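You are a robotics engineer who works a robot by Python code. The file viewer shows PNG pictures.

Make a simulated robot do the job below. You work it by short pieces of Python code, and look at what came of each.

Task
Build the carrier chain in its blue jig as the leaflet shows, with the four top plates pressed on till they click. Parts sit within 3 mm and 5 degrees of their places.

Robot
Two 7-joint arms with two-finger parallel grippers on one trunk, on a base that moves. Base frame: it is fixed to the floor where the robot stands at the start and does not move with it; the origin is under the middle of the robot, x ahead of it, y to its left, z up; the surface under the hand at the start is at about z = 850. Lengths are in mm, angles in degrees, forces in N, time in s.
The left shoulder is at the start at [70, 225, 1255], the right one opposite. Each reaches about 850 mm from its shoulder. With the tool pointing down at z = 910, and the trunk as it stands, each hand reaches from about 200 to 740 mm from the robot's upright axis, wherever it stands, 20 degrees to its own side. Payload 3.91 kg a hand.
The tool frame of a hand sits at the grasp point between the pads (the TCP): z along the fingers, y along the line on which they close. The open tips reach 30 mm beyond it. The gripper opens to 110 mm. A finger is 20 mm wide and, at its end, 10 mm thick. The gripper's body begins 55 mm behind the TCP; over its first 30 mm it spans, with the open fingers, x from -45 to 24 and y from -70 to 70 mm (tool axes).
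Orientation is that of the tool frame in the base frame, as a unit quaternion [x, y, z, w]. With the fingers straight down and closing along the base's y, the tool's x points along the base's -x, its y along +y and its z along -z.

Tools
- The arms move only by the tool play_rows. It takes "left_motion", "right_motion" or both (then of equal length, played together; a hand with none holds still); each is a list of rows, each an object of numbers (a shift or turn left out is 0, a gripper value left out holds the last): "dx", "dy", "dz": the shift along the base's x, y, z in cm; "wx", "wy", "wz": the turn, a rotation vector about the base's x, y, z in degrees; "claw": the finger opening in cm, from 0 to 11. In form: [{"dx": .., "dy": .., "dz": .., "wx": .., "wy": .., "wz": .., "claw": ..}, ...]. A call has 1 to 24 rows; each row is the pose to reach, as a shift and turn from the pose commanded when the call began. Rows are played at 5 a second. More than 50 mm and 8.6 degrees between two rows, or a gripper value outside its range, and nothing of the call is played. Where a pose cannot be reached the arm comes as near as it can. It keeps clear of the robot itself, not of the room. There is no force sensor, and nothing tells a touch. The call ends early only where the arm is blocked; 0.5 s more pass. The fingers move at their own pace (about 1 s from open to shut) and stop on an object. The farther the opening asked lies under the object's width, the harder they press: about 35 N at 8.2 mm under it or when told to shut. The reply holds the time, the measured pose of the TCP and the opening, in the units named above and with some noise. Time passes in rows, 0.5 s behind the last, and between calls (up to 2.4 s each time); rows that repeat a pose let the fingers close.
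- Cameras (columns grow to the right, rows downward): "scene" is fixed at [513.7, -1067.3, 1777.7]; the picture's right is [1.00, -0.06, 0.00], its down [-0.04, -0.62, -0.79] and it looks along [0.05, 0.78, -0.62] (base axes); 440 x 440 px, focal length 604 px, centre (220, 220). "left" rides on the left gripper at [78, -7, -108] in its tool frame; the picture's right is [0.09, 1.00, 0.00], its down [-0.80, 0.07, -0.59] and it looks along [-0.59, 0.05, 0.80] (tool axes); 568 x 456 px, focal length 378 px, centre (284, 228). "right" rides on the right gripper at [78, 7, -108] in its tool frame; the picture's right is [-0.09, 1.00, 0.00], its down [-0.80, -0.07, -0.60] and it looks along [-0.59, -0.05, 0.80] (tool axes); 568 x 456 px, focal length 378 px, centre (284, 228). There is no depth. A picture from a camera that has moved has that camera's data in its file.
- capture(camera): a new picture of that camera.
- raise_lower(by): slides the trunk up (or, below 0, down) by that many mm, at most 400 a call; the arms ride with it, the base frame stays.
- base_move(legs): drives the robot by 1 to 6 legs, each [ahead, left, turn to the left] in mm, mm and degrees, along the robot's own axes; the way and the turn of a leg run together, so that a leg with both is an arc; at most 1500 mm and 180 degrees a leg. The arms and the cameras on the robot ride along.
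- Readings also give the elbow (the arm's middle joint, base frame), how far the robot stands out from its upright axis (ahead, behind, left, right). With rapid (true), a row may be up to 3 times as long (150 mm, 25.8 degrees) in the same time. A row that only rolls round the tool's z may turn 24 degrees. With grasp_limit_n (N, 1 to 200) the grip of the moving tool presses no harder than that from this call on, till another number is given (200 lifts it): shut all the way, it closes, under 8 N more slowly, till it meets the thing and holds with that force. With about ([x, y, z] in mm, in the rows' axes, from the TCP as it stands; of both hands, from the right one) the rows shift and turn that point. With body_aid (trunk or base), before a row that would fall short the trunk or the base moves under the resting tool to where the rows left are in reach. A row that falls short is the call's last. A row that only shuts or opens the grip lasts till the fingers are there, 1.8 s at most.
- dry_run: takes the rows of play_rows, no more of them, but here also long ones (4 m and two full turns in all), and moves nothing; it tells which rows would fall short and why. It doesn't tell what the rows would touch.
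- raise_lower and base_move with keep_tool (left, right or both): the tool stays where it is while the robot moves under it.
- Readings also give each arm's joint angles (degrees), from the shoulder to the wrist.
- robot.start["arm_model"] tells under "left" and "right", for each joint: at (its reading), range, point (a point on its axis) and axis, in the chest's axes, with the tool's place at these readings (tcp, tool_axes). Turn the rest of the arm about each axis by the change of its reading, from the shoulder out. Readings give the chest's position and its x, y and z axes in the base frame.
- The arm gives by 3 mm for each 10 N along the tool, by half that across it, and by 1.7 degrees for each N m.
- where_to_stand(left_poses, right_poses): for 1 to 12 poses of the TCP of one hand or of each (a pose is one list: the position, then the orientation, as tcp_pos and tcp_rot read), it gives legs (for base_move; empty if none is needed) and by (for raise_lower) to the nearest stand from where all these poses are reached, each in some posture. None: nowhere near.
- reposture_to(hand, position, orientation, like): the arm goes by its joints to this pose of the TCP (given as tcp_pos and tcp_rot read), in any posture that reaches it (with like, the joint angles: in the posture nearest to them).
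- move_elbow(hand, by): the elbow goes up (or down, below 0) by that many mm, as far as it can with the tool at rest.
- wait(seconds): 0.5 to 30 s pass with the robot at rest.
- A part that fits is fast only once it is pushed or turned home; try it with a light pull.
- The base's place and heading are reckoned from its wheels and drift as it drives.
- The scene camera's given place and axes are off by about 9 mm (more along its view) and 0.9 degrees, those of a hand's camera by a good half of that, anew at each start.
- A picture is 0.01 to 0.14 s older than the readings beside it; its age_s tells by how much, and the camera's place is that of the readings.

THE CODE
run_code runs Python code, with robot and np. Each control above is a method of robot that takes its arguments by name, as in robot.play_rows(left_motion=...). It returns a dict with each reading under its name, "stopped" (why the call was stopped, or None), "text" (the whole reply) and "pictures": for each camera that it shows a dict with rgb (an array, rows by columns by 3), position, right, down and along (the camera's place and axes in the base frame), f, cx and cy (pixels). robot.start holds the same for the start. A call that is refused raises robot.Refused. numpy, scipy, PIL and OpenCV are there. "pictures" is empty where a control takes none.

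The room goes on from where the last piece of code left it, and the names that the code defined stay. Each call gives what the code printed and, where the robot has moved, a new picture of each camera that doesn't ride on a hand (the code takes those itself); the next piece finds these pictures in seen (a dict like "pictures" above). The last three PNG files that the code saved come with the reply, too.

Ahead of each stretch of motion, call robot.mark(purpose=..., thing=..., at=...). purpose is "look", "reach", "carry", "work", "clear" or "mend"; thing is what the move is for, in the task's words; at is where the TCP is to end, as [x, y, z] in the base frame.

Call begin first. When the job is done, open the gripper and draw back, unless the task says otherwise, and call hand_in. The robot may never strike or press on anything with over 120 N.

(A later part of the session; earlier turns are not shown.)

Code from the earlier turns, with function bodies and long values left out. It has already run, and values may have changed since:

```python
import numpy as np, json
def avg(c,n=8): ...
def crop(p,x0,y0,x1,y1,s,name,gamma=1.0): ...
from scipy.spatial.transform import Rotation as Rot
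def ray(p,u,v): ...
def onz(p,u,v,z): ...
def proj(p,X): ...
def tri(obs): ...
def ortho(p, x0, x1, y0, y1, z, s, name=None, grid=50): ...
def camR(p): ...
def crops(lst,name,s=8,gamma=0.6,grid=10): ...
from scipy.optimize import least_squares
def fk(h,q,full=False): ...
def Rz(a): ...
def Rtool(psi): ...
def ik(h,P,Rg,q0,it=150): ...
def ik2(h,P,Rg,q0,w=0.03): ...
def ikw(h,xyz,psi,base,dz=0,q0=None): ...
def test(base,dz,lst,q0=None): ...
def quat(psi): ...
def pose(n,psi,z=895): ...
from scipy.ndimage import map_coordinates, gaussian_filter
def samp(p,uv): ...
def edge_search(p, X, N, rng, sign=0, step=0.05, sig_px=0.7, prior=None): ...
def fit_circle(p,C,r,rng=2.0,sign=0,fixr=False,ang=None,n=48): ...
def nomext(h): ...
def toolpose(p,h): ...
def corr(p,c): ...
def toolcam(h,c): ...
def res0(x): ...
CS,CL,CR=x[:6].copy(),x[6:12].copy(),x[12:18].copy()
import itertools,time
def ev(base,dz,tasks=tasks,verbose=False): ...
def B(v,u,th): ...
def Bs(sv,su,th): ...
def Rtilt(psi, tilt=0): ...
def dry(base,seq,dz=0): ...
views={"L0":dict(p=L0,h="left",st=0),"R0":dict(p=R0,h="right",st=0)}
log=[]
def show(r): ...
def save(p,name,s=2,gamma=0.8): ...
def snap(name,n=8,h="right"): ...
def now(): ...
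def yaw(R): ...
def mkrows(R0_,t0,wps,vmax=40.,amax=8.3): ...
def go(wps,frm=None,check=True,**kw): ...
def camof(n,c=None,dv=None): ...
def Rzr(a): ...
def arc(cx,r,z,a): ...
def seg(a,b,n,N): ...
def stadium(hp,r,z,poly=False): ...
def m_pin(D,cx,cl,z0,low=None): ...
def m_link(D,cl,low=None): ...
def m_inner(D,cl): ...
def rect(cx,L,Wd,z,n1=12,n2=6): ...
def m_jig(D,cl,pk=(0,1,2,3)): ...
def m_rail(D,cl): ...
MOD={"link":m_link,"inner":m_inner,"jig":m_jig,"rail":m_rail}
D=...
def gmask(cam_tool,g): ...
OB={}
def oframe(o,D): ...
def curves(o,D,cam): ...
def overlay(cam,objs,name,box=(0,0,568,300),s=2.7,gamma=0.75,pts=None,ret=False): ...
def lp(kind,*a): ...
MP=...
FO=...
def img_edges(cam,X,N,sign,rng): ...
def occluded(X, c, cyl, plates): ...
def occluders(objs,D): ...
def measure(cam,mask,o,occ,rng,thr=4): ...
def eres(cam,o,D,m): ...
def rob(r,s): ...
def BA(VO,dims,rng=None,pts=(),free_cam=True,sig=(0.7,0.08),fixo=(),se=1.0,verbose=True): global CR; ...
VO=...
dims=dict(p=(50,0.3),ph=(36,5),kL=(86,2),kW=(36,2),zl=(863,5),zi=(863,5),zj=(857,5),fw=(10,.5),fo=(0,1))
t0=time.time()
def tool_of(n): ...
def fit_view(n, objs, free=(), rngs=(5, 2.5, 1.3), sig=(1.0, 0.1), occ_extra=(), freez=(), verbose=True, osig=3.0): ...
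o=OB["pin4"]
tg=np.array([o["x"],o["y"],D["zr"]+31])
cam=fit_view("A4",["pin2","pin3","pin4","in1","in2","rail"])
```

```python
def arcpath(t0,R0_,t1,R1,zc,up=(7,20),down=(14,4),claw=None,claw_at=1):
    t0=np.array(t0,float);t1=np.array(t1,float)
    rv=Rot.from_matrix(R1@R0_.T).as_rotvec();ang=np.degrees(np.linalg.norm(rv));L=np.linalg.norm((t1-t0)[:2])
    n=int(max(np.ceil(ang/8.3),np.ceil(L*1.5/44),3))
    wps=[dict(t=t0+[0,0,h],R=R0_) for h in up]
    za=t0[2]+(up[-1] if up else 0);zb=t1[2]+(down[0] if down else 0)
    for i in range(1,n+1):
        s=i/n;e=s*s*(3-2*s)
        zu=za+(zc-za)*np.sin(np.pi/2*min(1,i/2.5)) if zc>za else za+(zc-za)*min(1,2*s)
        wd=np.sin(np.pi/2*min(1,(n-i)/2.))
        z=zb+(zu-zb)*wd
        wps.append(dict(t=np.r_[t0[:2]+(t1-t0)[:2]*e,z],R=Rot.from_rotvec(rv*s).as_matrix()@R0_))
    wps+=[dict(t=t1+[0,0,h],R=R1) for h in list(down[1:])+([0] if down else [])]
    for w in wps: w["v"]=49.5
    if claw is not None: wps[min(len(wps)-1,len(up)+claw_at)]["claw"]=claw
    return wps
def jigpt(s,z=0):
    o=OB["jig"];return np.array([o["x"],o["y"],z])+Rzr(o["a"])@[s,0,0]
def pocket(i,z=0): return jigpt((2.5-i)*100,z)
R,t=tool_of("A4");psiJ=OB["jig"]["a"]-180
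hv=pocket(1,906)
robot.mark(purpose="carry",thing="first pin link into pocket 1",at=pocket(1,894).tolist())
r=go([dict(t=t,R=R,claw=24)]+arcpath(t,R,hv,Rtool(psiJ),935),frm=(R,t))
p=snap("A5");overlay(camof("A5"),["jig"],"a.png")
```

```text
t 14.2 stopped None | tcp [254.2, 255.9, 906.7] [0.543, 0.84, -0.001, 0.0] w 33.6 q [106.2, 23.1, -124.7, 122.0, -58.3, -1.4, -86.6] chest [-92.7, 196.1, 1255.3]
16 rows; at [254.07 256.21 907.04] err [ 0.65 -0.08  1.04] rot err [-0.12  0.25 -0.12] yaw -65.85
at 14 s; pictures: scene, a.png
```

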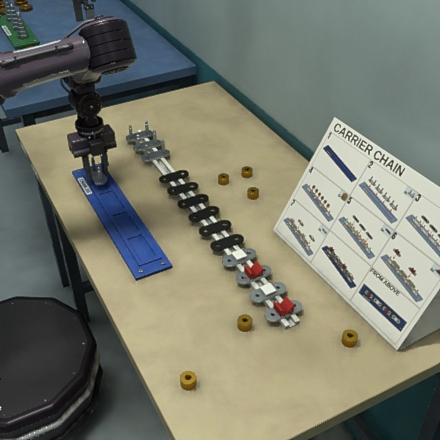

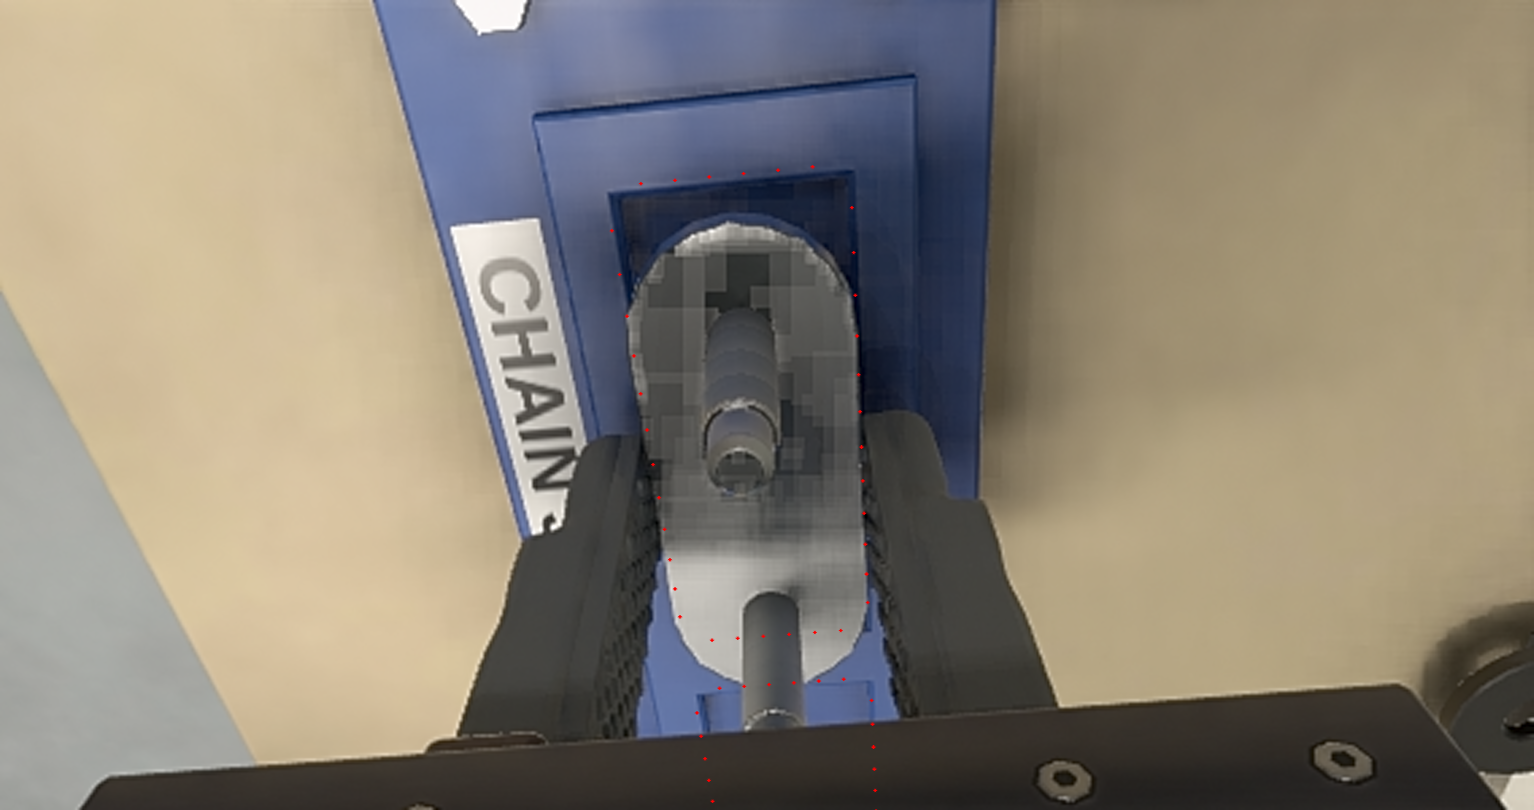

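```python
def jl(X): R,t=oframe(OB["jig"],D);return R.T@(X-t)
for a,b in[(("A5",451/2.7,227/2.7),("A2",None,None))]: pass
c5,c2,c1=camof("A5"),camof("A2"),camof("A1")
print("rim corners",jl(onz(c5,534/2.7,116/2.7,D["zj"])),jl(onz(c5,915/2.7,77/2.7,D["zj"])),jl(onz(c2,53,24,D["zj"])),jl(onz(c2,143,15.5,D["zj"])))
X,e=tri([(c5,540/2.7,219/2.7),(c2,61.7,49.7)]);print("label corner",jl(X),e)
X,e=tri([(c1,199,6.3),(c2,107.7,162.7)]);print("label corner2",jl(X),e)
for z in (859,):
    print([jl(onz(c5,u/2.7,v/2.7,z)) for u,v in((375,0),(525,540),(995,0),(980,495))],jl(onz(c1,365,85,z)))
def held_curves(o,cam): return curves(o,D,cam)
def fit_held(n,model,x0,kw=None,rngs=(4,2,1.2),sig=(3,3,3,1.0,3,1.5),verbose=True,name=None,usemask=True,box=(190,50,380,275),s=5):
    # pose of the held part in the tool frame: x = centre (3), rotvec (3, deg); part's z is up = -tool z
    v=views[n];cam=toolcam("right",CR);cam["rgb"]=v["p"]["rgb"]
    F=np.diag([1.,-1,-1]);up=dict(cam)   # work in a frame with z up
    for k in("position","right","down","along"): up[k]=F@cam[k]
    mask=gmask(cam,v["w"]) if usemask else gmask(cam,110)
    x0=np.array(x0,float);x=x0.copy()
    ob=lambda x:dict(m=model,R=Rot.from_rotvec(np.radians(F@x[3:])).as_matrix(),t=F@x[:3],kw=kw or {})
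    for rng in rngs:
        m=measure(up,mask,ob(x),occluders([ob(x)],D) if model=="link" else ([],[]),rng)
        f=lambda x:np.r_[rob(eres(up,ob(x),D,m),max(0.35,rng/4))/0.7,(x-x0)/sig]
        sol=least_squares(f,x,x_scale='jac',max_nfev=20);x=sol.x
    if verbose: print("held",x,"+-",np.sqrt(np.diag(np.linalg.inv(sol.jac.T@sol.jac))),int((m[2]>0).sum()),round(float(np.median(np.abs(eres(up,ob(x),D,m)))),2))
    if name: overlay(up,[ob(x)],name,box=box,s=s,pts=m[0][m[2]>0])
    return x
h4=fit_held("A4","link",[0,0,26,0,0,0])
h5=fit_held("A5","link",[0,0,26,0,0,0],name="b.png")
```

```text
rim corners [204.22  26.83   0.  ] [204.24 -28.19   0.  ] [204.83  27.6    0.  ] [204.35 -27.87   0.  ]
label corner [190.08  29.24  -0.79] [array([ 0.1, -0.8]), array([-0. ,  0.5])]
label corner2 [109.43  30.97  -4.23] [array([ 0.4, -0.2]), array([0.3, 0.4])]
[array([220.15,  46.56,  -4.26]), array([130.62,  46.25,  -4.26]), array([212.22, -39.94,  -4.26]), array([132.41, -40.44,  -4.26])] [234.26 -39.33  -4.26]
held [-0.34  0.26 26.12 -0.03  0.73  0.1 ] +- [0.18 0.06 0.36 0.17 0.16 0.1 ] 110 0.18
held [ 0.14  0.07 25.57  0.26  0.74  0.09] +- [0.2  0.07 0.36 0.2  0.15 0.11] 91 0.17
at 14 s; pictures: b.png
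```

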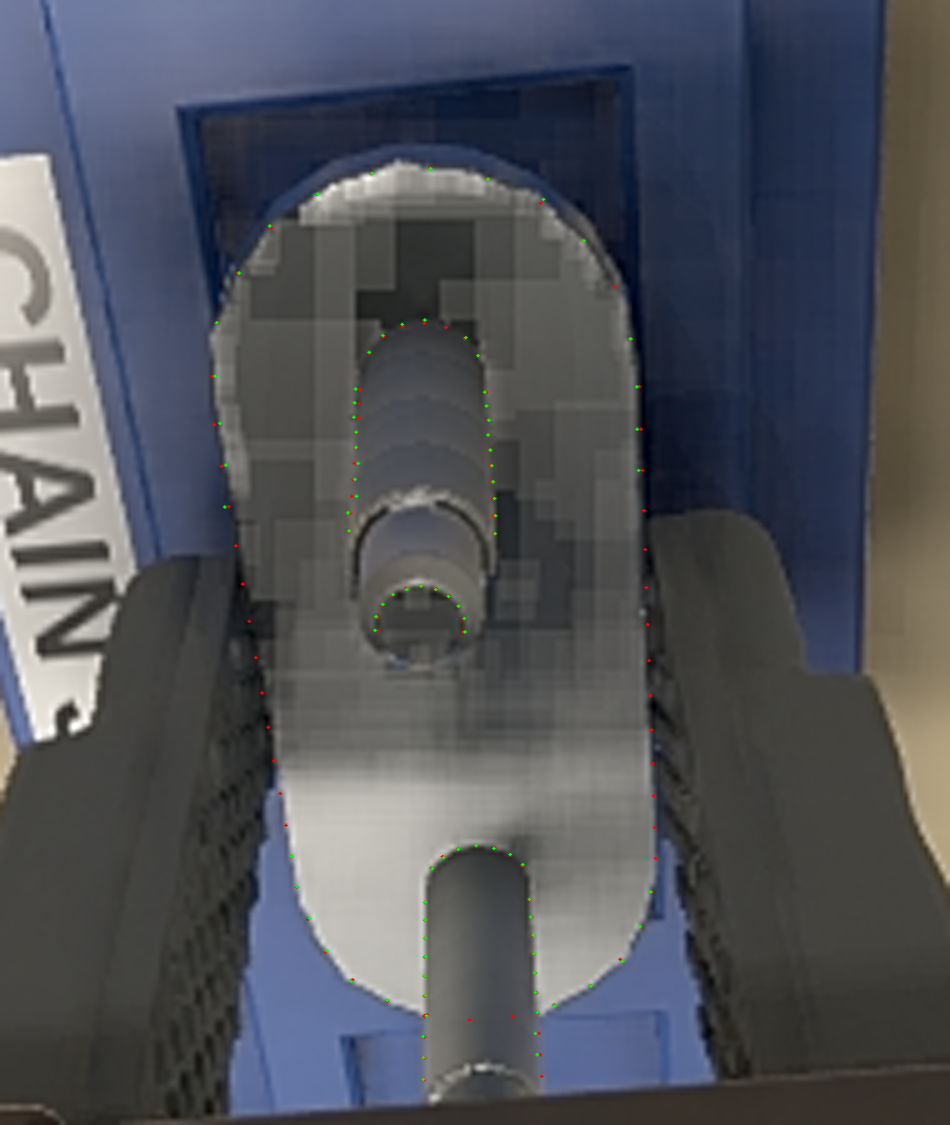

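```python
D.update(oL=409.,oW=55.,dp=3.5,ya=46.5,yb=-40.)
def m_jig(D,cl,pk=(0,1,2,3)):
    out=[(*rect((1.5-i)*2*D["p"],D["kL"],D["kW"],0),1,0.7,"pocket") for i in pk]
    out.append((*rect(0,D["oL"],D["oW"],0,50,8),-1,0.6,"rim"))
    out.append((*seg([-230,D["ya"],-D["dp"]],[230,D["ya"],-D["dp"]],50,[0,1,0]),0,0.5,"edge") if cl[1]<D["ya"] else (*seg([-230,D["ya"],-D["dp"]],[230,D["ya"],-D["dp"]],50,[0,1,0]),0,0.,"edge"))
    out.append((*seg([-230,D["yb"],-D["dp"]],[230,D["yb"],-D["dp"]],50,[0,-1,0]),0,0.5 if cl[1]>D["yb"] else 0.,"edge"))
    return out
MOD["jig"]=m_jig
def held_obj(n,x,model):
    R,t=tool_of(n);F=np.diag([1.,-1,-1])
    return dict(m=model,R=R@Rot.from_rotvec(np.radians(x[3:])).as_matrix()@F,t=t+R@x[:3])
views["A5"]["occ"]=[held_obj("A5",h5,"link")]
cam=fit_view("A5",["jig"],occ_extra=views["A5"]["occ"])
views["A5"]["occ"]=[held_obj("A5",h5,"link")]
VO["A4"]=["pin2","pin3","pin4","in1","in2","rail"];VO["A5"]=["jig"]
dims.update(oL=(409,2),oW=(55,2),dp=(3.5,1.5),ya=(46.5,2),yb=(-40,2))
MP2=[m for m in MP if m[1]=="jig"]
t0=time.time();BA(VO,dims,rng=2,pts=MP2,verbose=False);BA(VO,dims,rng=1.3,pts=MP2);print(time.time()-t0)
overlay(camof("A5"),["jig"],"a.png");overlay(camof("A2"),["jig"],"b.png",box=(0,0,280,280),s=4)
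```

```text
A5 dv [-0.39  0.58 -0.33 -0.   -0.01 -0.01] tool [253.68 256.8  906.72] {'jig': (46, 0.19)}
cost 77.3 CR [ 0.13  3.44 -9.82  0.04  0.44  0.4 ] +- [0.28 0.31 0.6  0.1  0.09 0.08]
A1 [-0.3   0.23  0.13 -0.04  0.03  0.03]
A2 [ 0.25 -1.19 -0.37 -0.02 -0.01 -0.05]
A3 [0.72 0.62 0.86 0.   0.   0.01]
A4 [-0.31 -0.01 -0.8  -0.03 -0.    0.03]
A5 [-0.36  0.36 -0.05  0.    0.    0.  ]
{'p': (49.99, 0.05), 'ph': (38.71, 0.25), 'kL': (87.25, 0.33), 'kW': (37.07, 0.21), 'zl': (866.3, 0.65), 'zi': (866.06, 0.68), 'zj': (863.32, 0.7), 'fw': (9.62, 0.11), 'fo': (0.83, 0.16), 'lr': (16.94, 0.05), 'ir': (16.55, 0.06), 'ih': (6.17, 0.05), 'pr': (4.93, 0.03), 'tr': (2.71, 0.08), 'ra': (16.8, 0.09), 'rb': (7.19, 0.1), 'zr': (861.04, 0.68), 'oL': (408.44, 0.62), 'oW': (54.46, 0.26), 'dp': (3.66, 1.11), 'ya': (47.13, 0.59), 'yb': (-39.56, 0.38)}
{'in1': (451.89, 259.66, 24.63), 'in2': (475.08, 203.71, 18.77), 'jig': (315.54, 119.45, 114.28), 'pin1': (351.59, 476.18, 24.67), 'pin2': (376.81, 421.13, 24.1), 'pin3': (401.31, 366.61, 24.24), 'pin4': (425.99, 311.98, 24.27), 'rail': (425.82, 312.37, 114.32)}
{'A1/jig': (195, 0.07), 'A1/pin2': (106, 0.21), 'A1/pin3': (113, 0.2), 'A1/pin4': (113, 0.21), 'A1/in1': (92, 0.23), 'A1/in2': (42, 0.42), 'A1/rail': (103, 0.09), 'A2/jig': (108, 0.06), 'A2/pin3': (98, 0.19), 'A2/pin4': (119, 0.2), 'A2/in1': (38, 0.19), 'A2/in2': (8, 0.28), 'A2/rail': (32, 0.13), 'A3/pin2': (119, 0.19), 'A3/pin3': (68, 0.12), 'A3/pin4': (122, 0.15), 'A3/in1': (69, 0.18), 'A3/in2': (92, 0.09), 'A3/rail': (92, 0.08), 'A3/pin1': (11, 0.16), 'A4/pin2': (51, 0.19), 'A4/pin3': (61, 0.13), 'A4/pin4': (110, 0.22), 'A4/in1': (55, 0.16), 'A4/in2': (47, 0.12), 'A4/rail': (46, 0.09), 'A5/jig': (52, 0.1)}
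65.02875876426697
at 14 s; pictures: a.png, b.png
```

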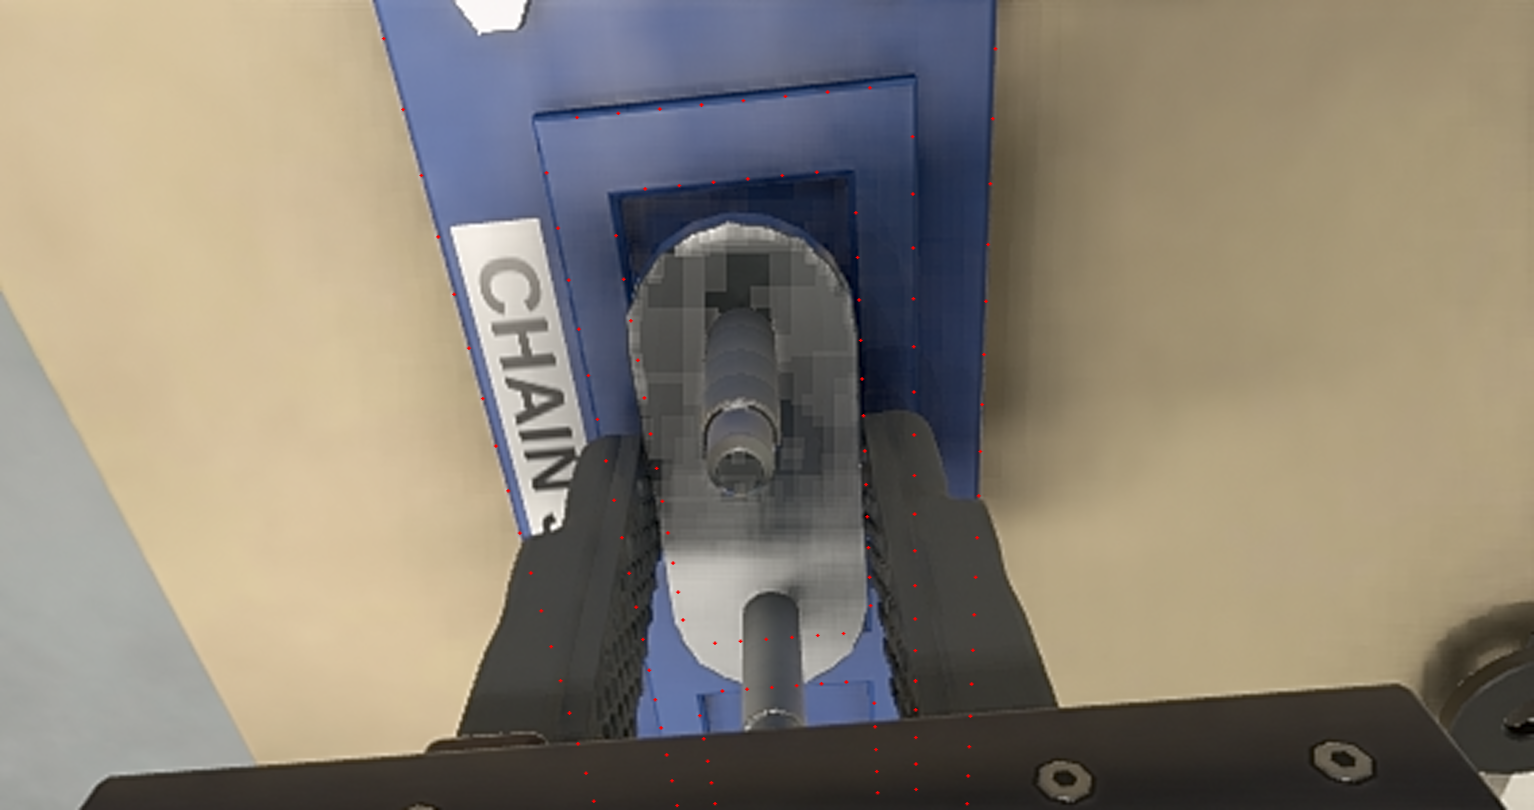

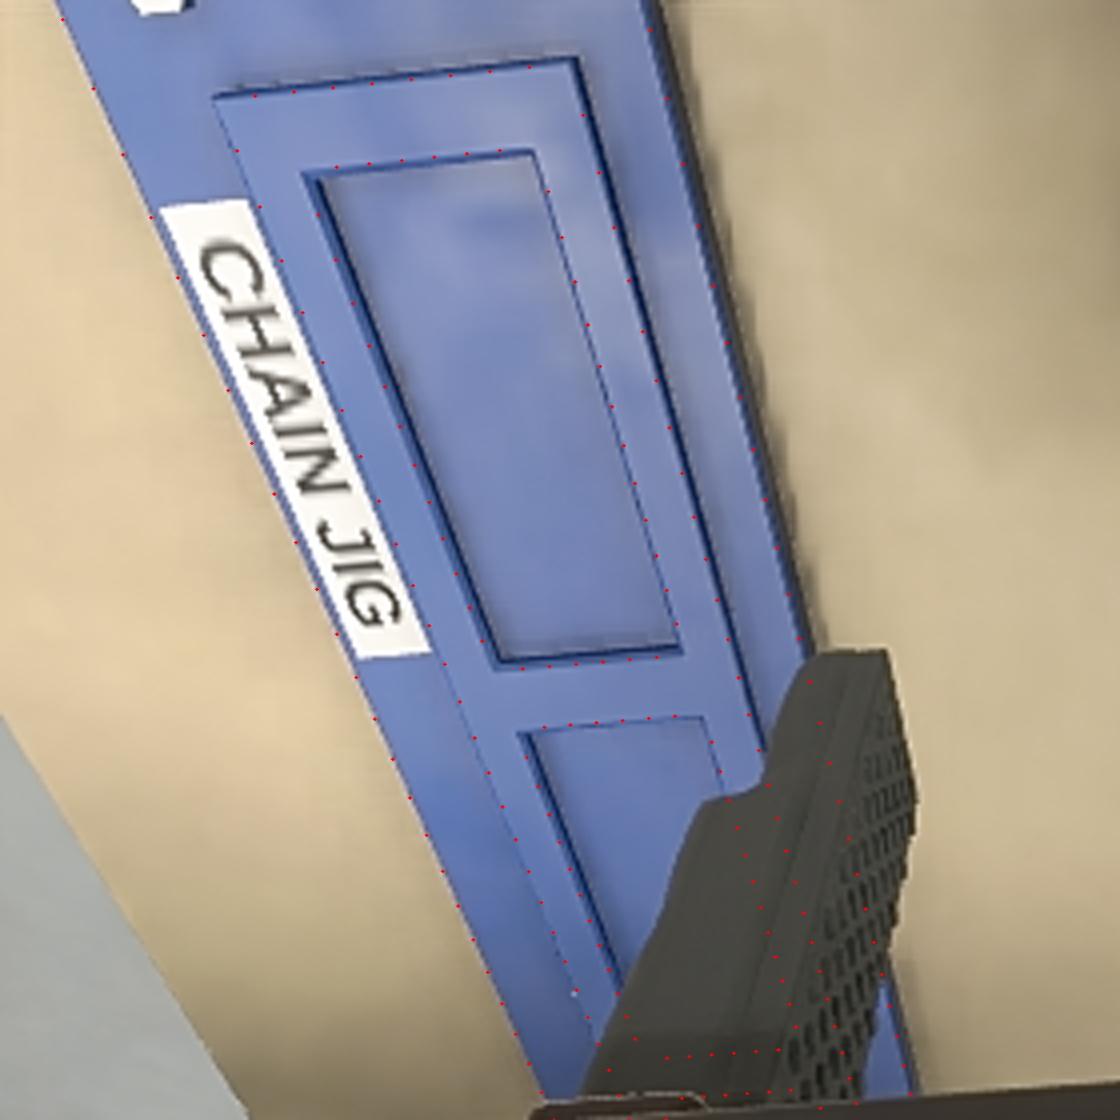

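```python
def place_target(h,C,a,z):
    # tool pose that puts the held part's centre over C with its axis at angle a
    Rt=Rtool(a-180+h[5]);t=np.array([C[0],C[1],z])-np.r_[(Rt@np.r_[h[:2],0])[:2],0];return Rt,t
h5=fit_held("A5","link",h5);R,t=tool_of("A5")
Rt,tg=place_target(h5,pocket(1),OB["jig"]["a"],D["zj"]+30);print(t,tg,yaw(R),yaw(Rt))
r=go([dict(t=tg+[0,0,5],R=Rt),dict(t=tg+[0,0,1.5]),dict(t=tg,n=2),dict(t=tg,claw=45)],frm=(R,t))
D["zp"]=D["zj"]-3+5
def setlink(i,name): c=pocket(i);OB[name]=dict(m="link",x=c[0],y=c[1],a=OB["jig"]["a"],z=D["zp"])
setlink(1,"L1");snap("A6");cam=fit_view("A6",["jig","L1"],free=["L1"],freez=["L1"]);print(jl(oframe(OB["L1"],D)[1]))
overlay(cam,["jig","L1"],"a.png",box=(130,0,430,280),s=4)
```

```text
held [ 0.15  0.05 25.56  0.23  0.63  0.05] +- [0.19 0.07 0.36 0.2  0.15 0.11] 91 0.17
[253.71 256.57 907.  ] [253.88 256.02 893.32] -65.84813647042297 -65.66842434120024
t 15.7 stopped None | tcp [252.8, 255.7, 895.0] [0.542, 0.84, 0.002, 0.0] w 45.2 q [104.5, 22.6, -125.8, 121.1, -57.4, -3.5, -87.2] chest [-93.0, 196.0, 1255.4]
5 rows; at [252.61 253.96 894.88] err [-1.27 -2.07  1.56] rot err [ 0.04 -0.08 -0.09] yaw -65.76
A6 dv [ 0.75  1.62 -0.66 -0.01 -0.03 -0.01] tool [253.36 255.58 894.22] {'jig': (67, 0.11), 'L1': (114, 0.22)}
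   L1 [253.61 256.23 864.16] 114.34
[150.15   0.21   0.83]
at 16 s; pictures: scene, a.png
```

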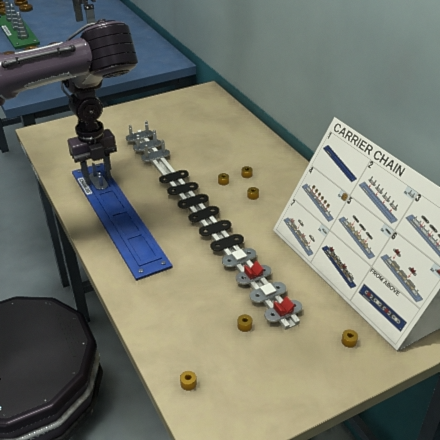

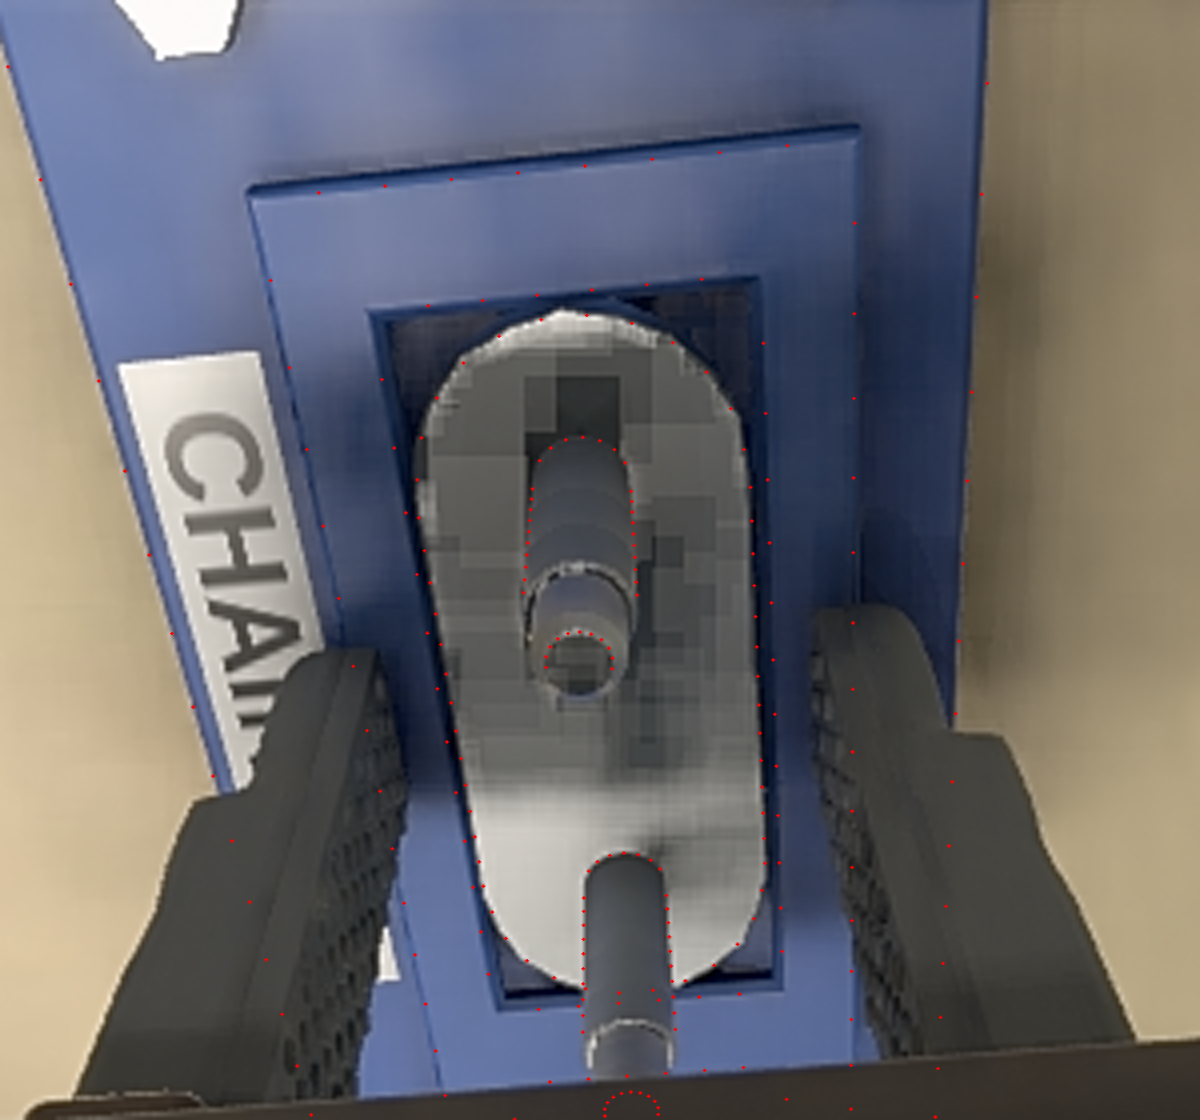

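```python
D["zp"]=864.3
rack=["pin1","pin2","pin3","in1","in2","in3","in4","in5","in6"]
cnt=[6];last=["A6"]
def nsnap(n=8):
    cnt[0]+=1;nm=f"A{cnt[0]}";snap(nm,n);last[0]=nm;return nm
def near(objs,t,rad=135): return [o for o in objs if np.hypot(OB[o]["x"]-t[0],OB[o]["y"]-t[1])<rad]
def reach_rack(name,thing,zh=915,zc=948,up=(10,32),claw=46,frm=None):
    o=OB[name];R,t=frm or tool_of(last[0]);hv=np.array([o["x"],o["y"],zh])
    robot.mark(purpose="reach",thing=thing,at=[o["x"],o["y"],892.])
    go(arcpath(t,R,hv,Rtool(o["a"]-180),zc,up=up,down=(22,6),claw=claw if abs(log[-1]["right_gripper_width"]-claw)>3 else None),frm=(R,t))
    return look_rack(name)
def look_rack(name,new=True):
    nm=nsnap() if new else last[0];objs=near(rack,tool_of(nm)[1])+["rail"]
    cam=fit_view(nm,objs,free=[o for o in objs if o!="rail"],osig=0.7);overlay(cam,objs,"a.png",s=2);return nm
reach_rack("pin3","second pin link",claw=45)
```

```text
t 19.0 stopped None | tcp [400.6, 368.1, 914.7] [0.977, 0.212, -0.001, 0.003] w 45.3 q [96.0, 10.7, -114.8, 76.8, -68.4, 10.8, -23.9] chest [-91.7, 197.4, 1257.5]
15 rows; at [399.48 367.18 914.6 ] err [-1.84  0.58 -0.4 ] rot err [-0.49 -0.02  0.32] yaw -155.43
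A7 dv [ 1.8  -0.11 -0.28 -0.01 -0.05 -0.08] tool [401.28 367.07 914.32] {'pin1': (84, 0.18), 'pin2': (65, 0.19), 'pin3': (122, 0.21), 'in1': (78, 0.15), 'rail': (84, 0.07)}
   pin1 [351.9  476.01 866.3 ] 24.19
   pin2 [376.6  421.52 866.3 ] 23.96
   pin3 [401.26 366.8  866.3 ] 24.38
   in1 [451.88 259.73 866.06] 24.5
at 19 s; pictures: scene, a.png
```

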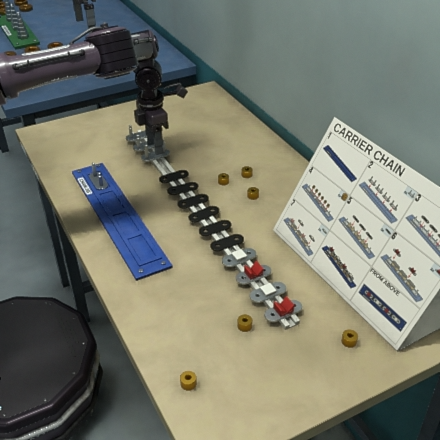

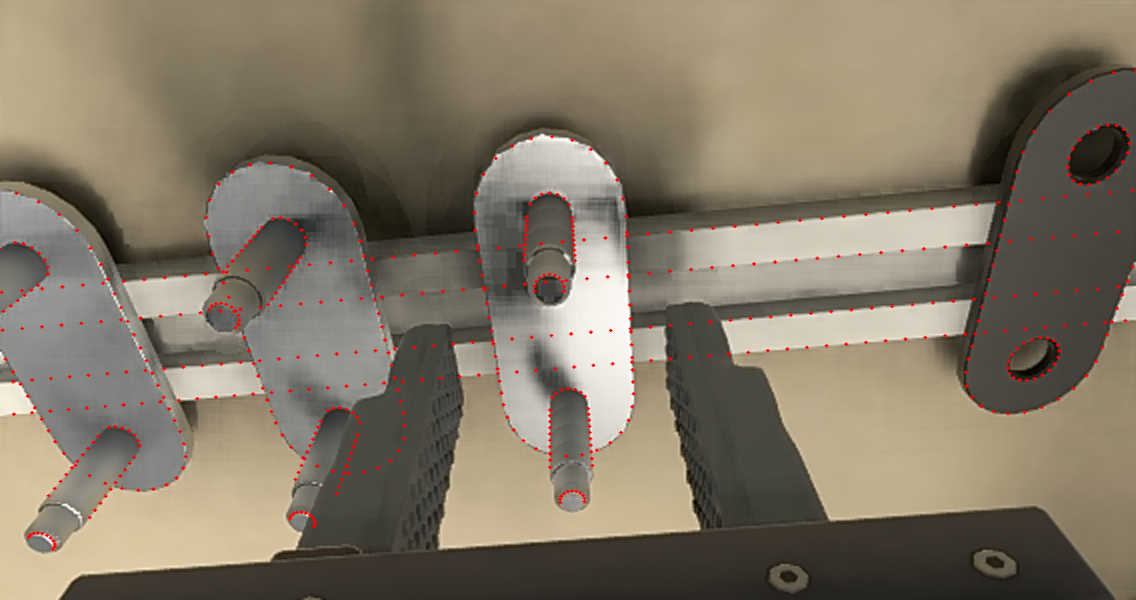

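```python
placed=["L1"]
def pick_carry(name,thing,hv,zc,zend,dzg=31.2,claw=24,down=(16,5)):
    o=OB[name];R,t=tool_of(last[0]);tg=np.array([o["x"],o["y"],D["zr"]+dzg]);Rg=Rtool(o["a"]-180)
    n=max(1,int(np.ceil((t[2]-tg[2]-4)/16)))
    wps=[dict(t=tg+[0,0,4],R=Rg,n=n),dict(t=tg),dict(t=tg),dict(t=tg,claw=claw)]
    go(wps,frm=(R,t));rack.remove(name)
    w=log[-1]["right_gripper_width"];assert 31<w<36,w
    robot.mark(purpose="carry",thing=thing,at=[float(hv[0]),float(hv[1]),float(zend)])
    go(arcpath(tg,Rg,hv,Rtool(OB["jig"]["a"]-180),zc,down=down),frm=(Rg,tg))
def look_link():
    nm=nsnap();h=fit_held(nm,"link",[0,0,25.8,0,0.5,0])
    objs=["jig"]+near(placed,tool_of(nm)[1],160)
    cam=fit_view(nm,objs,occ_extra=[held_obj(nm,h,"link")])
    overlay(cam,objs+[held_obj(nm,h,"link")],"a.png",box=(130,0,430,280),s=3.5);return h
pick_carry("pin3","second pin link into pocket 2",pocket(2,906),945,894)
h=look_link()
```

```text
t 20.9 stopped None | tcp [401.6, 367.2, 892.2] [0.977, 0.213, 0.002, -0.004] w 33.4 q [93.6, 10.9, -115.6, 75.8, -65.9, 9.1, -24.7] chest [-91.7, 197.4, 1257.4]
5 rows; at [400.66 367.49 892.17] err [-0.6   0.69 -0.08] rot err [ 0.57 -0.14  0.12] yaw -155.51
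t 24.4 stopped None | tcp [296.1, 164.0, 906.5] [0.542, 0.84, 0.0, -0.004] w 33.3 q [104.5, 47.4, -126.1, 127.1, -63.5, -6.7, -105.6] chest [-91.6, 196.1, 1256.7]
15 rows; at [294.93 163.6  905.91] err [-0.05 -1.43 -0.09] rot err [ 0.17  0.37 -0.07] yaw -65.79
held [-0.91  0.08 25.88 -0.45  0.1   0.21] +- [0.19 0.07 0.35 0.19 0.15 0.12] 92 0.18
A8 dv [-0.06  0.32 -0.06 -0.   -0.01 -0.01] tool [294.87 163.92 905.85] {'jig': (52, 0.13), 'L1': (7, 0.34)}
at 24 s; pictures: scene, a.png
```

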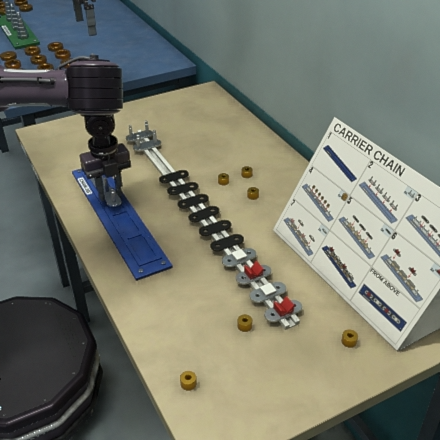

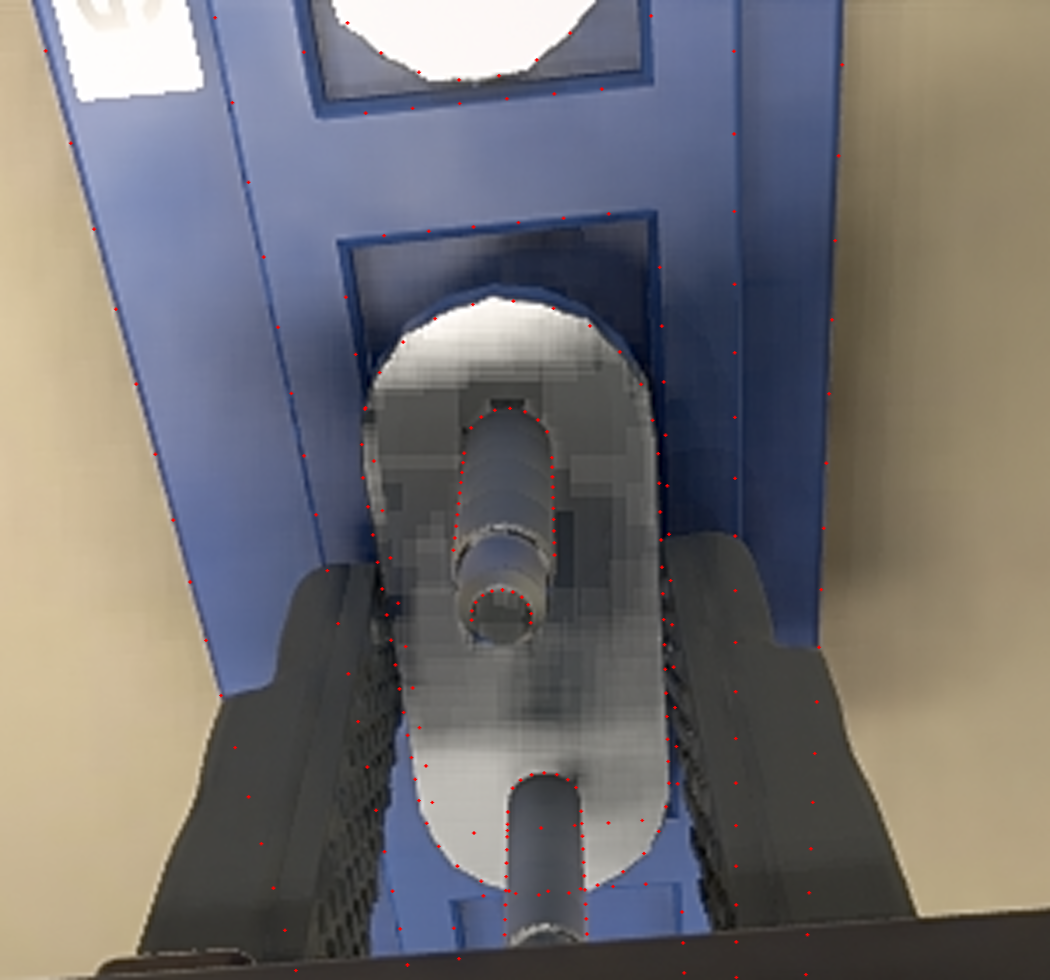

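```python
def put_link(i,h):
    R,t=tool_of(last[0]);Rt,tg=place_target(h,pocket(i),OB["jig"]["a"],D["zj"]+30)
    print("correction",tg-t)
    go([dict(t=tg+[0,0,5],R=Rt),dict(t=tg+[0,0,1.5]),dict(t=tg,n=2),dict(t=tg,claw=45)],frm=(R,t))
    nm=nsnap();setlink(i,f"L{i}");placed.append(f"L{i}");objs=["jig"]+near(placed,tg,160)
    cam=fit_view(nm,objs,free=[f"L{i}"],freez=[f"L{i}"]);print("in jig",jl(oframe(OB[f"L{i}"],D)[1]),"tool off",tool_of(nm)[1]-tg)
    overlay(cam,objs,"b.png",box=(130,0,430,280),s=3.5)
put_link(2,h)
```

```text
correction [ -0.34   1.9  -12.53]
t 25.8 stopped None | tcp [295.4, 166.2, 894.6] [0.543, 0.84, 0.0, 0.0] w 45.5 q [101.5, 47.3, -123.8, 126.1, -64.7, -8.3, -105.9] chest [-92.6, 195.6, 1251.6]
5 rows; at [295.81 167.09 893.84] err [1.27 1.27 0.52] rot err [ 0.05 -0.01 -0.24] yaw -65.75
A9 dv [-0.25 -0.83  0.39 -0.04 -0.   -0.01] tool [295.55 166.26 894.23] {'jig': (71, 0.08), 'L1': (8, 0.48), 'L2': (113, 0.18)}
   L2 [294.96 165.15 864.35] 115.17
in jig [50.12 -0.03  1.03] tool off [1.02 0.44 0.91]
at 26 s; pictures: scene, b.png
```

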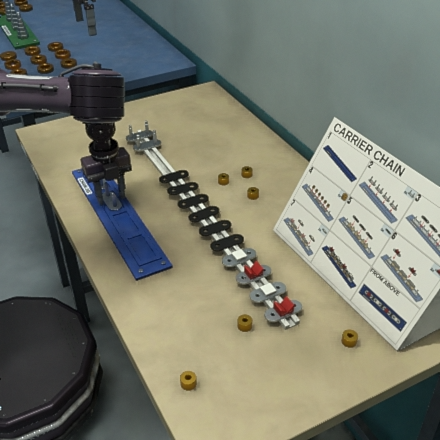

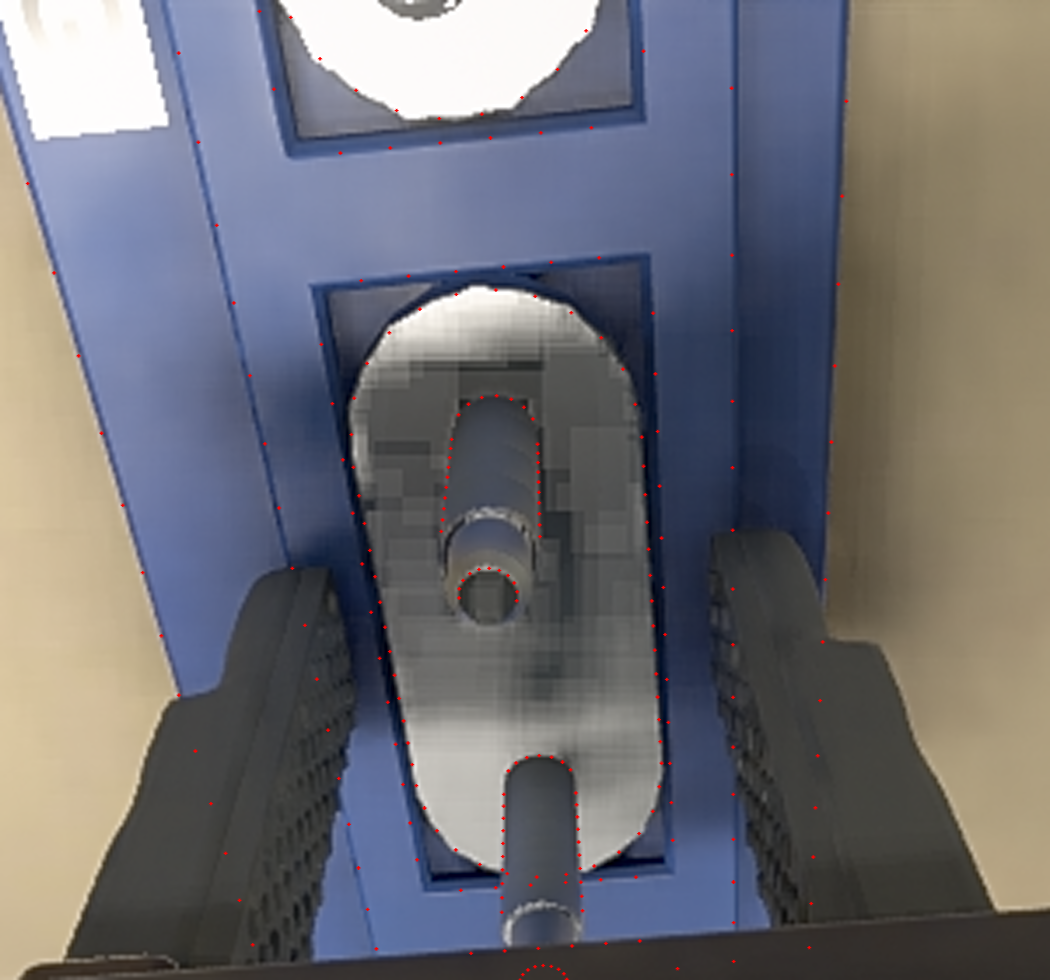

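```python
reach_rack("pin2","third pin link",claw=45)
t=tool_of(last[0])[1];o=OB["pin2"];assert np.hypot(t[0]-o["x"],t[1]-o["y"])<3.5
pick_carry("pin2","third pin link into pocket 3",pocket(3,906),948,894,dzg=31.5)
h=look_link()
```

```text
t 29.2 stopped None | tcp [377.2, 422.7, 914.1] [0.978, 0.21, -0.002, 0.001] w 45.5 q [94.8, 0.8, -113.2, 68.2, -70.0, 12.9, -21.9] chest [-93.1, 197.3, 1252.2]
15 rows; at [378.23 422.77 912.44] err [ 1.63  1.25 -2.56] rot err [-0.08  0.16  0.37] yaw -155.67
A10 dv [-0.94 -0.19  1.1  -0.04  0.04 -0.08] tool [377.3  422.57 913.54] {'pin1': (65, 0.13), 'pin2': (124, 0.21), 'rail': (97, 0.08)}
   pin1 [351.85 476.03 866.3 ] 24.11
   pin2 [376.56 421.35 866.3 ] 24.31
t 31.1 stopped None | tcp [376.2, 421.5, 892.8] [0.977, 0.211, -0.002, 0.001] w 33.3 q [92.5, 0.4, -114.3, 67.2, -68.3, 11.5, -22.2] chest [-93.0, 197.3, 1252.2]
5 rows; at [375.33 420.42 891.84] err [-1.23 -0.92 -0.7 ] rot err [-0.19  0.2  -0.02] yaw -155.72
t 35.2 stopped None | tcp [333.8, 73.2, 907.2] [0.545, 0.839, -0.001, -0.002] w 33.3 q [108.3, 69.5, -128.2, 126.8, -69.2, -7.1, -126.4] chest [-92.5, 195.6, 1249.9]
16 rows; at [334.83  73.43 906.42] err [-1.27 -0.44  0.42] rot err [ 0.05  0.28 -0.35] yaw -66.07
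held [ 0.78  0.07 25.22  0.04  0.54  0.05] +- [0.18 0.07 0.35 0.18 0.15 0.12] 89 0.17
A11 dv [-0.99 -0.24  0.13 -0.01 -0.   -0.01] tool [333.84  73.19 906.55] {'jig': (53, 0.13), 'L2': (7, 0.16)}
at 35 s; pictures: scene, a.png
```

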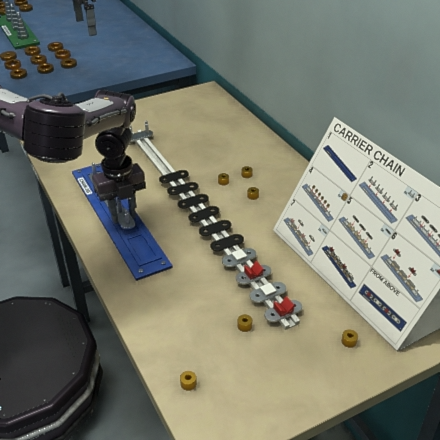

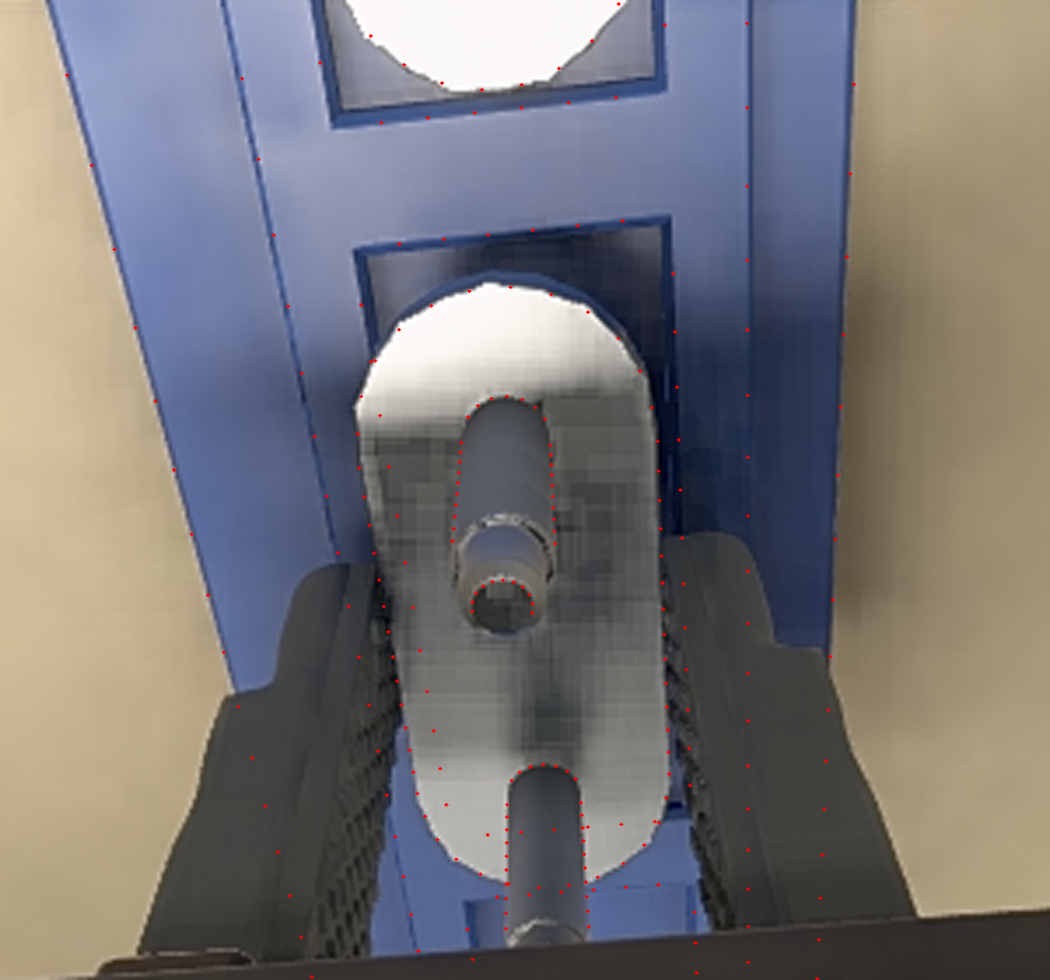

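```python
R,t=tool_of(last[0])
CM=dict(R=Rot.from_rotvec(-0.5*np.radians([0.05,0.28,-0.35])).as_matrix()@R,t=t-[-0.95,0,0.35])
devlog=[]
def dev(n=None):
    R,t=tool_of(n or last[0]);return t-CM["t"],Rot.from_matrix(R@CM["R"].T).as_rotvec()
def frm(k):
    dt,dr=dev();return Rot.from_rotvec(k*dr).as_matrix()@CM["R"],CM["t"]+k*dt
def learn(g=0.2,z=True):
    dt,dr=dev();devlog.append((last[0],dt,np.degrees(dr)));print("dev",dt,np.degrees(dr))
    CM["t"]=CM["t"]+g*dt*[1,1,1 if z else 0];CM["R"]=Rot.from_rotvec(g*dr).as_matrix()@CM["R"]
def go(wps,frm=None,check=True,**kw):
    R0_,t0=(CM["R"],CM["t"]) if frm is None else frm
    rows,Rn,tn=mkrows(R0_,t0,wps)
    assert len(rows)<=24,len(rows)
    if check:
        d=robot.dry_run(right_motion=rows)["text"]
        if "every row is in reach" not in d: print("NOT PLAYED:",d);raise RuntimeError("reach")
    r=robot.play_rows(right_motion=rows,**kw);show(r)
    CM["t"]=CM["t"]+tn-t0;CM["R"]=Rn@R0_.T@CM["R"]
    if r["stopped"]: print(r["text"]);raise RuntimeError("stopped")
    return r
def put_link(i,h):
    R,t=tool_of(last[0]);Rt,tg=place_target(h,pocket(i),OB["jig"]["a"],D["zj"]+30.6)
    print("correction",tg-t)
    go([dict(t=tg+[0,0,5],R=Rt),dict(t=tg+[0,0,1.5]),dict(t=tg,n=2),dict(t=tg,claw=45)],frm=frm(0.55))
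    nm=nsnap();setlink(i,f"L{i}");placed.append(f"L{i}");objs=["jig"]+near(placed,tg,160)
    cam=fit_view(nm,objs,free=[f"L{i}"],freez=[f"L{i}"]);print("in jig",jl(oframe(OB[f"L{i}"],D)[1]),"tool off",tool_of(nm)[1]-tg);learn(z=False)
    overlay(cam,objs,"b.png",box=(130,0,430,280),s=3.5)
def reach_rack(name,thing,zh=915,zc=948,up=(10,32),claw=45):
    o=OB[name];R,t=frm(0);hv=np.array([o["x"],o["y"],zh])
    robot.mark(purpose="reach",thing=thing,at=[o["x"],o["y"],892.])
    go(arcpath(t,R,hv,Rtool(o["a"]-180),zc,up=up,down=(22,6),claw=claw if abs(log[-1]["right_gripper_width"]-claw)>3 else None))
    nm=look_rack(name);learn();t=tool_of(nm)[1];o=OB[name];assert np.hypot(t[0]-o["x"],t[1]-o["y"])<4.5
def pick_carry(name,thing,hv,zc,zend,dzg=31.5,claw=24,down=(16,5)):
    o=OB[name];R,t=frm(0.55);tg=np.array([o["x"],o["y"],D["zr"]+dzg]);Rg=Rtool(o["a"]-180)
    n=max(1,int(np.ceil((t[2]-tg[2]-4)/16)))
    go([dict(t=tg+[0,0,4],R=Rg,n=n),dict(t=tg),dict(t=tg),dict(t=tg,claw=claw)],frm=(R,t));rack.remove(name)
    w=log[-1]["right_gripper_width"];assert 31<w<36,w
    robot.mark(purpose="carry",thing=thing,at=[float(hv[0]),float(hv[1]),float(zend)])
    go(arcpath(CM["t"],CM["R"],hv,Rtool(OB["jig"]["a"]-180),zc,down=down))
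put_link(3,h)
```

```text
correction [  2.51  -0.05 -12.62]
t 36.8 stopped None | tcp [337.1, 74.0, 895.1] [0.541, 0.841, 0.0, 0.0] w 45.1 q [101.1, 69.7, -123.5, 124.8, -68.5, -9.9, -128.6] chest [-92.5, 194.0, 1252.5]
A12 dv [-1.17 -0.16 -0.02 -0.04 -0.03  0.01] tool [336.71  72.02 894.39] {'jig': (65, 0.11), 'L3': (112, 0.16)}
   L3 [336.72  72.68 864.55] 114.22
in jig [-51.34  -0.08   1.23] tool off [ 0.36 -1.11  0.47]
dev [-0.17 -1.11  0.66] [-0.01 -0.02 -0.04]
at 37 s; pictures: scene, b.png
```

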